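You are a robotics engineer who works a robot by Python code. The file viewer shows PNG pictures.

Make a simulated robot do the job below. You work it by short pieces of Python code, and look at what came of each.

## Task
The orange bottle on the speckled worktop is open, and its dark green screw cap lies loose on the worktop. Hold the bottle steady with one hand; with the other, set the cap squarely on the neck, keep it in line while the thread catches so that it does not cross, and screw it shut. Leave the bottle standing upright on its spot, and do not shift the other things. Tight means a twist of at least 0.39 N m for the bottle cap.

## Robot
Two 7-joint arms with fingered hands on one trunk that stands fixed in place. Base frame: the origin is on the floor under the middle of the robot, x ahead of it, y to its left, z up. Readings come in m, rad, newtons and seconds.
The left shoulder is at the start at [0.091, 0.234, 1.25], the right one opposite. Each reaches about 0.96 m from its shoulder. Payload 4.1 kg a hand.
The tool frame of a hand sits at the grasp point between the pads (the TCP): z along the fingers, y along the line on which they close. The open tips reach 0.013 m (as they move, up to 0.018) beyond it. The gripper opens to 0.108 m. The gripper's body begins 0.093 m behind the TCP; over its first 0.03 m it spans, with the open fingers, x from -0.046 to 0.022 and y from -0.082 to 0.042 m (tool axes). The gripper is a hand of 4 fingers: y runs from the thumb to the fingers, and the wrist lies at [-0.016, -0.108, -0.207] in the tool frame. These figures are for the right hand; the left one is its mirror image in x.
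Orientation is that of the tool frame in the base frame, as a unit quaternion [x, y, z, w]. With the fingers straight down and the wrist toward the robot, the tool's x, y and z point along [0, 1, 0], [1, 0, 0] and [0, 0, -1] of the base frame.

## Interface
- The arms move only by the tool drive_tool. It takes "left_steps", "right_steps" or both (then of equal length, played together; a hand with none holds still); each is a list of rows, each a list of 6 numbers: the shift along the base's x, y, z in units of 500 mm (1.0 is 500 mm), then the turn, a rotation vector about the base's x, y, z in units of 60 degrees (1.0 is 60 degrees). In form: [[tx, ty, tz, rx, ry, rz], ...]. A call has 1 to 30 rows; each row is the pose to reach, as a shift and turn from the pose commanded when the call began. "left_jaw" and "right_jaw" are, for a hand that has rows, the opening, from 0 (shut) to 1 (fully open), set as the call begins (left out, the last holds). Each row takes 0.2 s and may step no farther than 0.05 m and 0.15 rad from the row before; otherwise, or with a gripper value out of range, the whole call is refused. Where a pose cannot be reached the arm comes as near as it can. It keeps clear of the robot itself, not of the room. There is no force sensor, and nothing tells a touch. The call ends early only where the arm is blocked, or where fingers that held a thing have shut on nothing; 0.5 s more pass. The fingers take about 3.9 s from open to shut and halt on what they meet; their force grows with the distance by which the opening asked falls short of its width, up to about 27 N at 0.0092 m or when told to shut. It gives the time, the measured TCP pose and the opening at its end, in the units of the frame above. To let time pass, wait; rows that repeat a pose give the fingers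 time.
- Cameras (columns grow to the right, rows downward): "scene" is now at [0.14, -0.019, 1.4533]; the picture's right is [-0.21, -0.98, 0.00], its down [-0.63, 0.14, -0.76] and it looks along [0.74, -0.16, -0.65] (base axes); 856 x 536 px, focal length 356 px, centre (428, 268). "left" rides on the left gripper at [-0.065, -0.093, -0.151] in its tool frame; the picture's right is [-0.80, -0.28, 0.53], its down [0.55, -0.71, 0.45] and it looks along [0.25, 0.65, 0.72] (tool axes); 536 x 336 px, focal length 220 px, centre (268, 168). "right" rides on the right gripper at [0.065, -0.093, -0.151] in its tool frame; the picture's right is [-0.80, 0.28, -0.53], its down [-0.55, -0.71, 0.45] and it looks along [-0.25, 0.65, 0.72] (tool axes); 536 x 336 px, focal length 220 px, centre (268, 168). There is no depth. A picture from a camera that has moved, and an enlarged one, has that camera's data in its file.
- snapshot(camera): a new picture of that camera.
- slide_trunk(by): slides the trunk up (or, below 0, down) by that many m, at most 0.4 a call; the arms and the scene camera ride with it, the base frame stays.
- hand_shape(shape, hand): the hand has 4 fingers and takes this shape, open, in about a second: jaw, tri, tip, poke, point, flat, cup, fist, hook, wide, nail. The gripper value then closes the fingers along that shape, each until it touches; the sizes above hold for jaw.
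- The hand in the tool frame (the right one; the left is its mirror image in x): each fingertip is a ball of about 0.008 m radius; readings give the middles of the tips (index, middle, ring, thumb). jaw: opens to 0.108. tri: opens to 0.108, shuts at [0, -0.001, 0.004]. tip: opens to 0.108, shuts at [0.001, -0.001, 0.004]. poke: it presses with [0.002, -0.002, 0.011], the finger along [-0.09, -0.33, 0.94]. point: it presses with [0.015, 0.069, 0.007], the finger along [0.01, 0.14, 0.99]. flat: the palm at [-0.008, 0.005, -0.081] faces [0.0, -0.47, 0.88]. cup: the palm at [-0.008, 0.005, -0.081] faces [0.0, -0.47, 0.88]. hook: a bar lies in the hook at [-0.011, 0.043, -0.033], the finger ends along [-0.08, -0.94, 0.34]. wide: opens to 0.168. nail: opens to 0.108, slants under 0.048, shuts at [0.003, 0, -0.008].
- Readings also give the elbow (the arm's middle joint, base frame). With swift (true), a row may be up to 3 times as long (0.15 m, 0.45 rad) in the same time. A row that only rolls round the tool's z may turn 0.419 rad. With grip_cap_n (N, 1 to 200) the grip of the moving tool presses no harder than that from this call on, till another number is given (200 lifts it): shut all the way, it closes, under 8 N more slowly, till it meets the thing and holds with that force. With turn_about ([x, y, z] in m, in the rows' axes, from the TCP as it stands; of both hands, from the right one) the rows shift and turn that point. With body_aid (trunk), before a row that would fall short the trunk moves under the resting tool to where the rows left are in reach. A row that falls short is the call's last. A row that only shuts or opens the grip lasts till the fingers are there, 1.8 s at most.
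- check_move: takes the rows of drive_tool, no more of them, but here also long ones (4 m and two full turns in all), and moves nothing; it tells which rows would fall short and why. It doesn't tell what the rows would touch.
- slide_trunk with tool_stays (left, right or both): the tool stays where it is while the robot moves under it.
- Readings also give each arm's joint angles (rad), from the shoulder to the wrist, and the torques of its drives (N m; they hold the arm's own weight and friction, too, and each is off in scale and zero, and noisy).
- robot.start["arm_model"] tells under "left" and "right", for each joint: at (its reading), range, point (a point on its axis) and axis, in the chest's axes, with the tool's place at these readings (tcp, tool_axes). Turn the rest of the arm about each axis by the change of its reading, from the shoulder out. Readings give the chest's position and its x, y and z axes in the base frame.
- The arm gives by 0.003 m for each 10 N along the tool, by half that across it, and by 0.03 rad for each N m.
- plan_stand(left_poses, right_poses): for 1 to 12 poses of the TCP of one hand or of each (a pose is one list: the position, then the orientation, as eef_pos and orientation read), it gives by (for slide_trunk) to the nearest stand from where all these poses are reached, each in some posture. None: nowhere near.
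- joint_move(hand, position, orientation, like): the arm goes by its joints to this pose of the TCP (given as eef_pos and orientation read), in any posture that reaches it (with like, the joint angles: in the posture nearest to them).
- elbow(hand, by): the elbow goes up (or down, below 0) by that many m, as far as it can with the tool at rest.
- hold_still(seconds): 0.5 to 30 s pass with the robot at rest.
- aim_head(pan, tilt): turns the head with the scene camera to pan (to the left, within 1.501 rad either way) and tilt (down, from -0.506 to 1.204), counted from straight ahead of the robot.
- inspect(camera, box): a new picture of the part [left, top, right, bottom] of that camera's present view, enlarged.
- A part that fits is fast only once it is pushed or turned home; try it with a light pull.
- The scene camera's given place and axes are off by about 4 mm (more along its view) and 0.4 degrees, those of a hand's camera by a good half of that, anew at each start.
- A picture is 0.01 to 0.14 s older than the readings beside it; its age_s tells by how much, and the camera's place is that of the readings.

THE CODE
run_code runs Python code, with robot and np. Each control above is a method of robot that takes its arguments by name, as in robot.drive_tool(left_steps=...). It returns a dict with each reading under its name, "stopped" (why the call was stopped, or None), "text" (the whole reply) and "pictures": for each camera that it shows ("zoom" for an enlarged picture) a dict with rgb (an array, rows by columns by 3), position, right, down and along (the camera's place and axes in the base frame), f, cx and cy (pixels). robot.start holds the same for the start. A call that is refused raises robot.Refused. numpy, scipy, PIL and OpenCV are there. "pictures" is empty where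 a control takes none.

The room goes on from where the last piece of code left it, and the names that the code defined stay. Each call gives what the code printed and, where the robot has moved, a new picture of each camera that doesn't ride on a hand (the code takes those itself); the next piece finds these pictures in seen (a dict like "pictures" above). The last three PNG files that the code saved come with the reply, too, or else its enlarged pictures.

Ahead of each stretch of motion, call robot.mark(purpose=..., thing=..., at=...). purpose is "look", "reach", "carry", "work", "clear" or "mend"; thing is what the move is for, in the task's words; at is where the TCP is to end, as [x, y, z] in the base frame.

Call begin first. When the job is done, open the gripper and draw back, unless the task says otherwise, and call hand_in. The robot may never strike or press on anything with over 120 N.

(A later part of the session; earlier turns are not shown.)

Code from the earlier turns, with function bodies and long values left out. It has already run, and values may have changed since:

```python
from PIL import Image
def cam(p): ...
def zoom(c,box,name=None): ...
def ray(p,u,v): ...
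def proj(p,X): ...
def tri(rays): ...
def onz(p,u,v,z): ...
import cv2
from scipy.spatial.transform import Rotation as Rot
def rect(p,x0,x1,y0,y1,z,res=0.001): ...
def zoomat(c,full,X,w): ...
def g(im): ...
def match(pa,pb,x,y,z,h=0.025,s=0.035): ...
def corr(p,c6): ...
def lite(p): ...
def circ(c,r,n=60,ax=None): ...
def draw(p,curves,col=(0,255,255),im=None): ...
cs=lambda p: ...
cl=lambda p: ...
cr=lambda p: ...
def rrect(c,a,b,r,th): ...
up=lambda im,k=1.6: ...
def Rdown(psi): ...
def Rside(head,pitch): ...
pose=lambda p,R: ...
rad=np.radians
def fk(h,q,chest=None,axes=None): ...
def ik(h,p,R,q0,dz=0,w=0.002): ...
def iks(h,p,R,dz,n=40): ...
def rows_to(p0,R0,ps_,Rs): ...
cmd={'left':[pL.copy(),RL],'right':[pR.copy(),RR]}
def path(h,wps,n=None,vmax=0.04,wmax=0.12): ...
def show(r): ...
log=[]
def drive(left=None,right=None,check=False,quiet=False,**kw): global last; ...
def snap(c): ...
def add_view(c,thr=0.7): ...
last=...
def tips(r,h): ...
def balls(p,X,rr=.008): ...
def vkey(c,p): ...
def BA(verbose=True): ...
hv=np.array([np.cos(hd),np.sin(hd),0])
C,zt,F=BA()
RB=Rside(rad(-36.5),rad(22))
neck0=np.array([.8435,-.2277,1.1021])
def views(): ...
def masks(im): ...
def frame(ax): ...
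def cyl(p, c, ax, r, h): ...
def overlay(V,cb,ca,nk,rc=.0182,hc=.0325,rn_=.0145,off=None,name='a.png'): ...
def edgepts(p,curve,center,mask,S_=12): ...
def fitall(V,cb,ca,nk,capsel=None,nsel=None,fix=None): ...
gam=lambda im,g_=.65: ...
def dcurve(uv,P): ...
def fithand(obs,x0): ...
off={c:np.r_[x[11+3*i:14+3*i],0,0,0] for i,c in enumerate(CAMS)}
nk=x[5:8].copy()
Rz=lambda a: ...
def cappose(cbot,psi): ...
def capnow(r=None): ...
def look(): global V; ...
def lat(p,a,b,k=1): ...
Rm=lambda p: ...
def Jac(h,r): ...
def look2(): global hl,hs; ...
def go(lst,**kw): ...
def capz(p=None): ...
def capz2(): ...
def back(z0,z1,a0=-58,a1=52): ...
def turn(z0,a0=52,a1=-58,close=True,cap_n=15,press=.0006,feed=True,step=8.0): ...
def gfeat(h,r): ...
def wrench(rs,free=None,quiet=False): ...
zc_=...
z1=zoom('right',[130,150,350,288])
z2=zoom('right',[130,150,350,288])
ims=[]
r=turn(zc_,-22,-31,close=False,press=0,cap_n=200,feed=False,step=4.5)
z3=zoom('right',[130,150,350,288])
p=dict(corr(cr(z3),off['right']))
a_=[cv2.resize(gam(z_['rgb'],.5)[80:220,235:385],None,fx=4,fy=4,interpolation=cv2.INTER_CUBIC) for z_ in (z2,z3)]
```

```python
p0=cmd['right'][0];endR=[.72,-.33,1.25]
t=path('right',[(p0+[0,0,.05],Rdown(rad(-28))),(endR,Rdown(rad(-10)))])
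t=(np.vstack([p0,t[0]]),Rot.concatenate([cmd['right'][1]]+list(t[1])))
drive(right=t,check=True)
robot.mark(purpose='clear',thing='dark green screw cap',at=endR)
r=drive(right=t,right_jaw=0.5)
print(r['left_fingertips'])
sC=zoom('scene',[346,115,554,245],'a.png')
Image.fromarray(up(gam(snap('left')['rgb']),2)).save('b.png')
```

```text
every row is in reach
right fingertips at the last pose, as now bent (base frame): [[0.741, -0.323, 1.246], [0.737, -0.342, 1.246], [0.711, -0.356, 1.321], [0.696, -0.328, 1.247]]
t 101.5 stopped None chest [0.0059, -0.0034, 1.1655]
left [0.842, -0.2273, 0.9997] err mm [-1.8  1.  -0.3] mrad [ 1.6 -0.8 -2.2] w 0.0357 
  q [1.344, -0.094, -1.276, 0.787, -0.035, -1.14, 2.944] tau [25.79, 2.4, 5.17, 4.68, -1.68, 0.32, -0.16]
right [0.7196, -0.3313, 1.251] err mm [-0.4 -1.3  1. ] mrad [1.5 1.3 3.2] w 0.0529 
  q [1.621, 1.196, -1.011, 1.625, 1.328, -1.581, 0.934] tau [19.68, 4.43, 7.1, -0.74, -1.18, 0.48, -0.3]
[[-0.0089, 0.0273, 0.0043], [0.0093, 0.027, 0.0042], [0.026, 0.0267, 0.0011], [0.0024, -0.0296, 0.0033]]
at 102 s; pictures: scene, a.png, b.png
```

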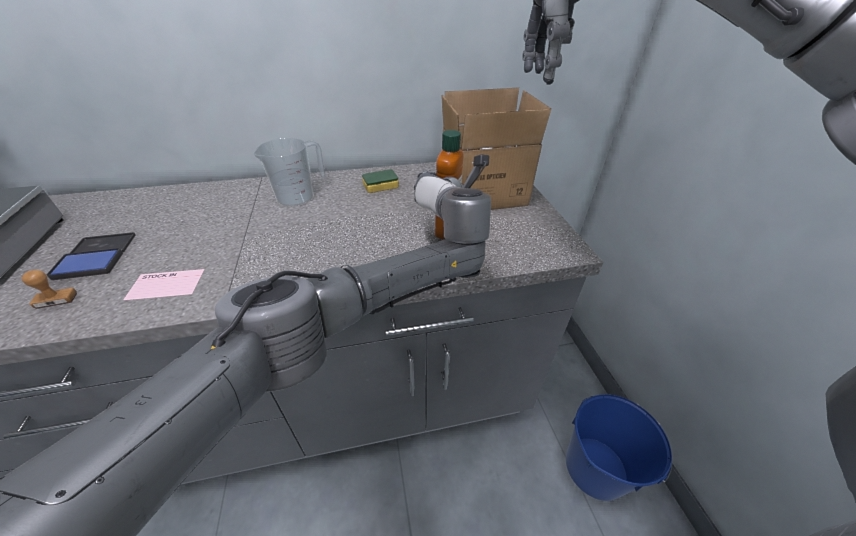

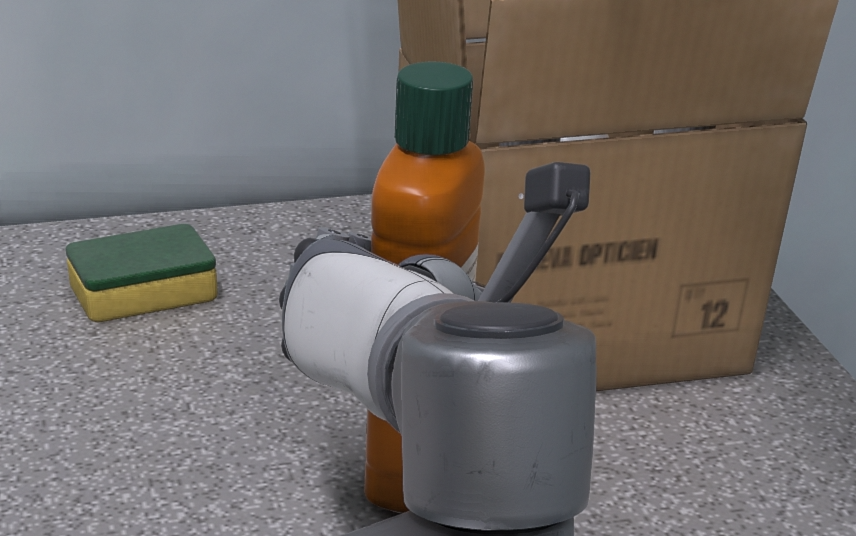

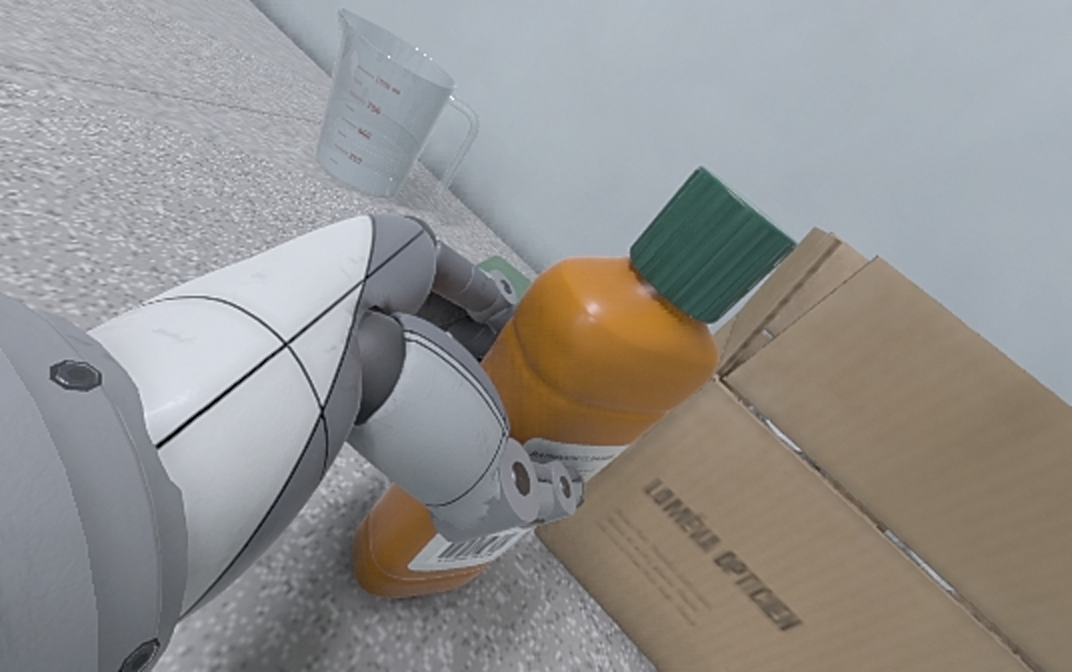

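```python
p0=cmd['left'][0];endL=[.67,-.01,1.05]
t=path('left',[(p0-hv*.05+[0,0,.006],RB),(p0-hv*.10+[0,0,.015],RB),(endL,RB)])
t=(np.vstack([p0,t[0]]),Rot.concatenate([RB]+list(t[1])))
drive(left=t,check=True)
robot.mark(purpose='clear',thing='orange bottle',at=endL)
r=drive(left=t,left_jaw=0.72)
sD=zoom('scene',[346,120,554,250])
cv=[rrect([neck0[0]-.001,neck0[1],zt+.004],.036,.0215,.013,rad(-36))]
Image.fromarray(draw(cs(sD),cv)).save('a.png')
```

```text
every row is in reach
left fingertips at the last pose, as now bent (base frame): [[0.69, 0.009, 1.058], [0.684, 0.013, 1.041], [0.676, 0.019, 1.027], [0.652, -0.033, 1.048]]
t 105.4 stopped None chest [0.005, -0.0007, 1.1652]
left [0.6681, -0.0082, 1.0513] err mm [-1.9  1.8  1.3] mrad [ 1.6 -0.8 -2.2] w 0.0781 
  q [0.846, 0.361, -0.958, 2.04, -0.286, -1.695, 2.508] tau [19.28, -0.06, 5.49, 6.0, -1.53, 0.87, -0.2]
right [0.7198, -0.3314, 1.2515] err mm [-0.2 -1.4  1.5] mrad [-2.6  3.1  0.4] w 0.0529 
  q [1.623, 1.194, -1.011, 1.616, 1.332, -1.581, 0.927] tau [18.86, 5.26, 7.39, -0.17, -1.38, 0.61, -0.28]
at 105 s; pictures: scene, a.png
```

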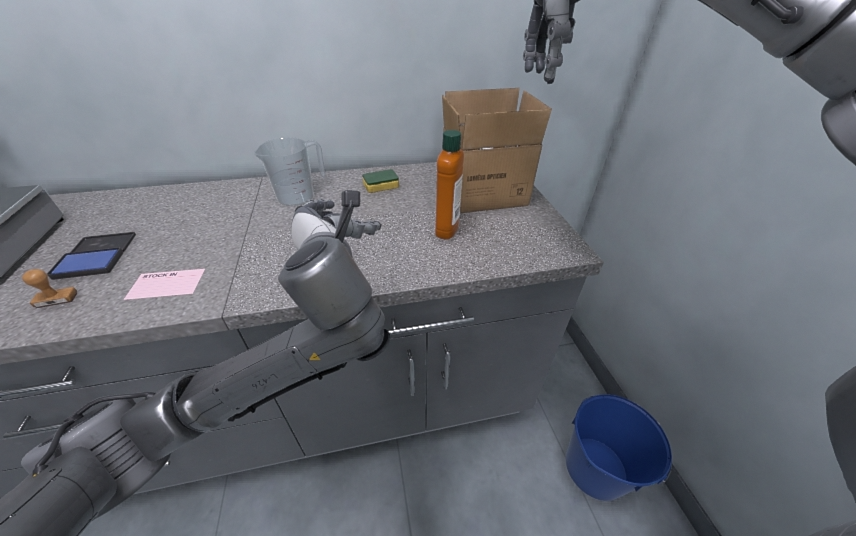

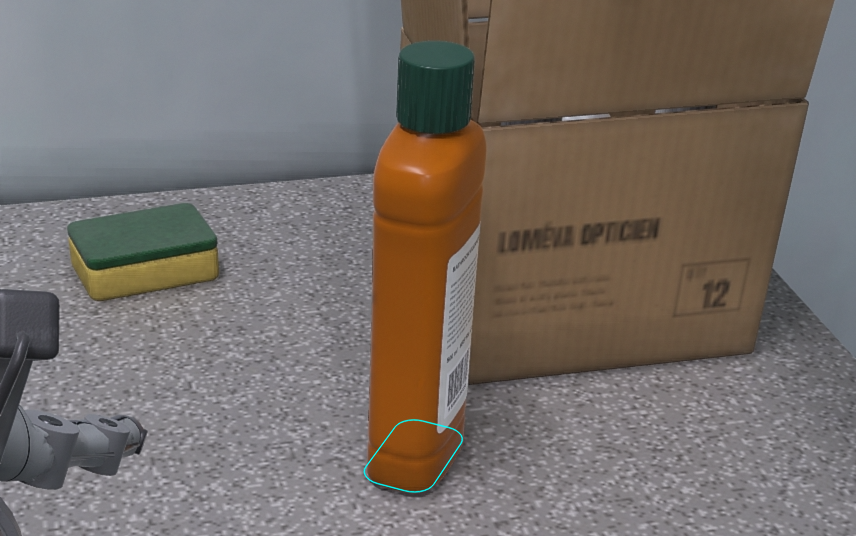

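Request:
hand_in()

```text
Handed in.
```

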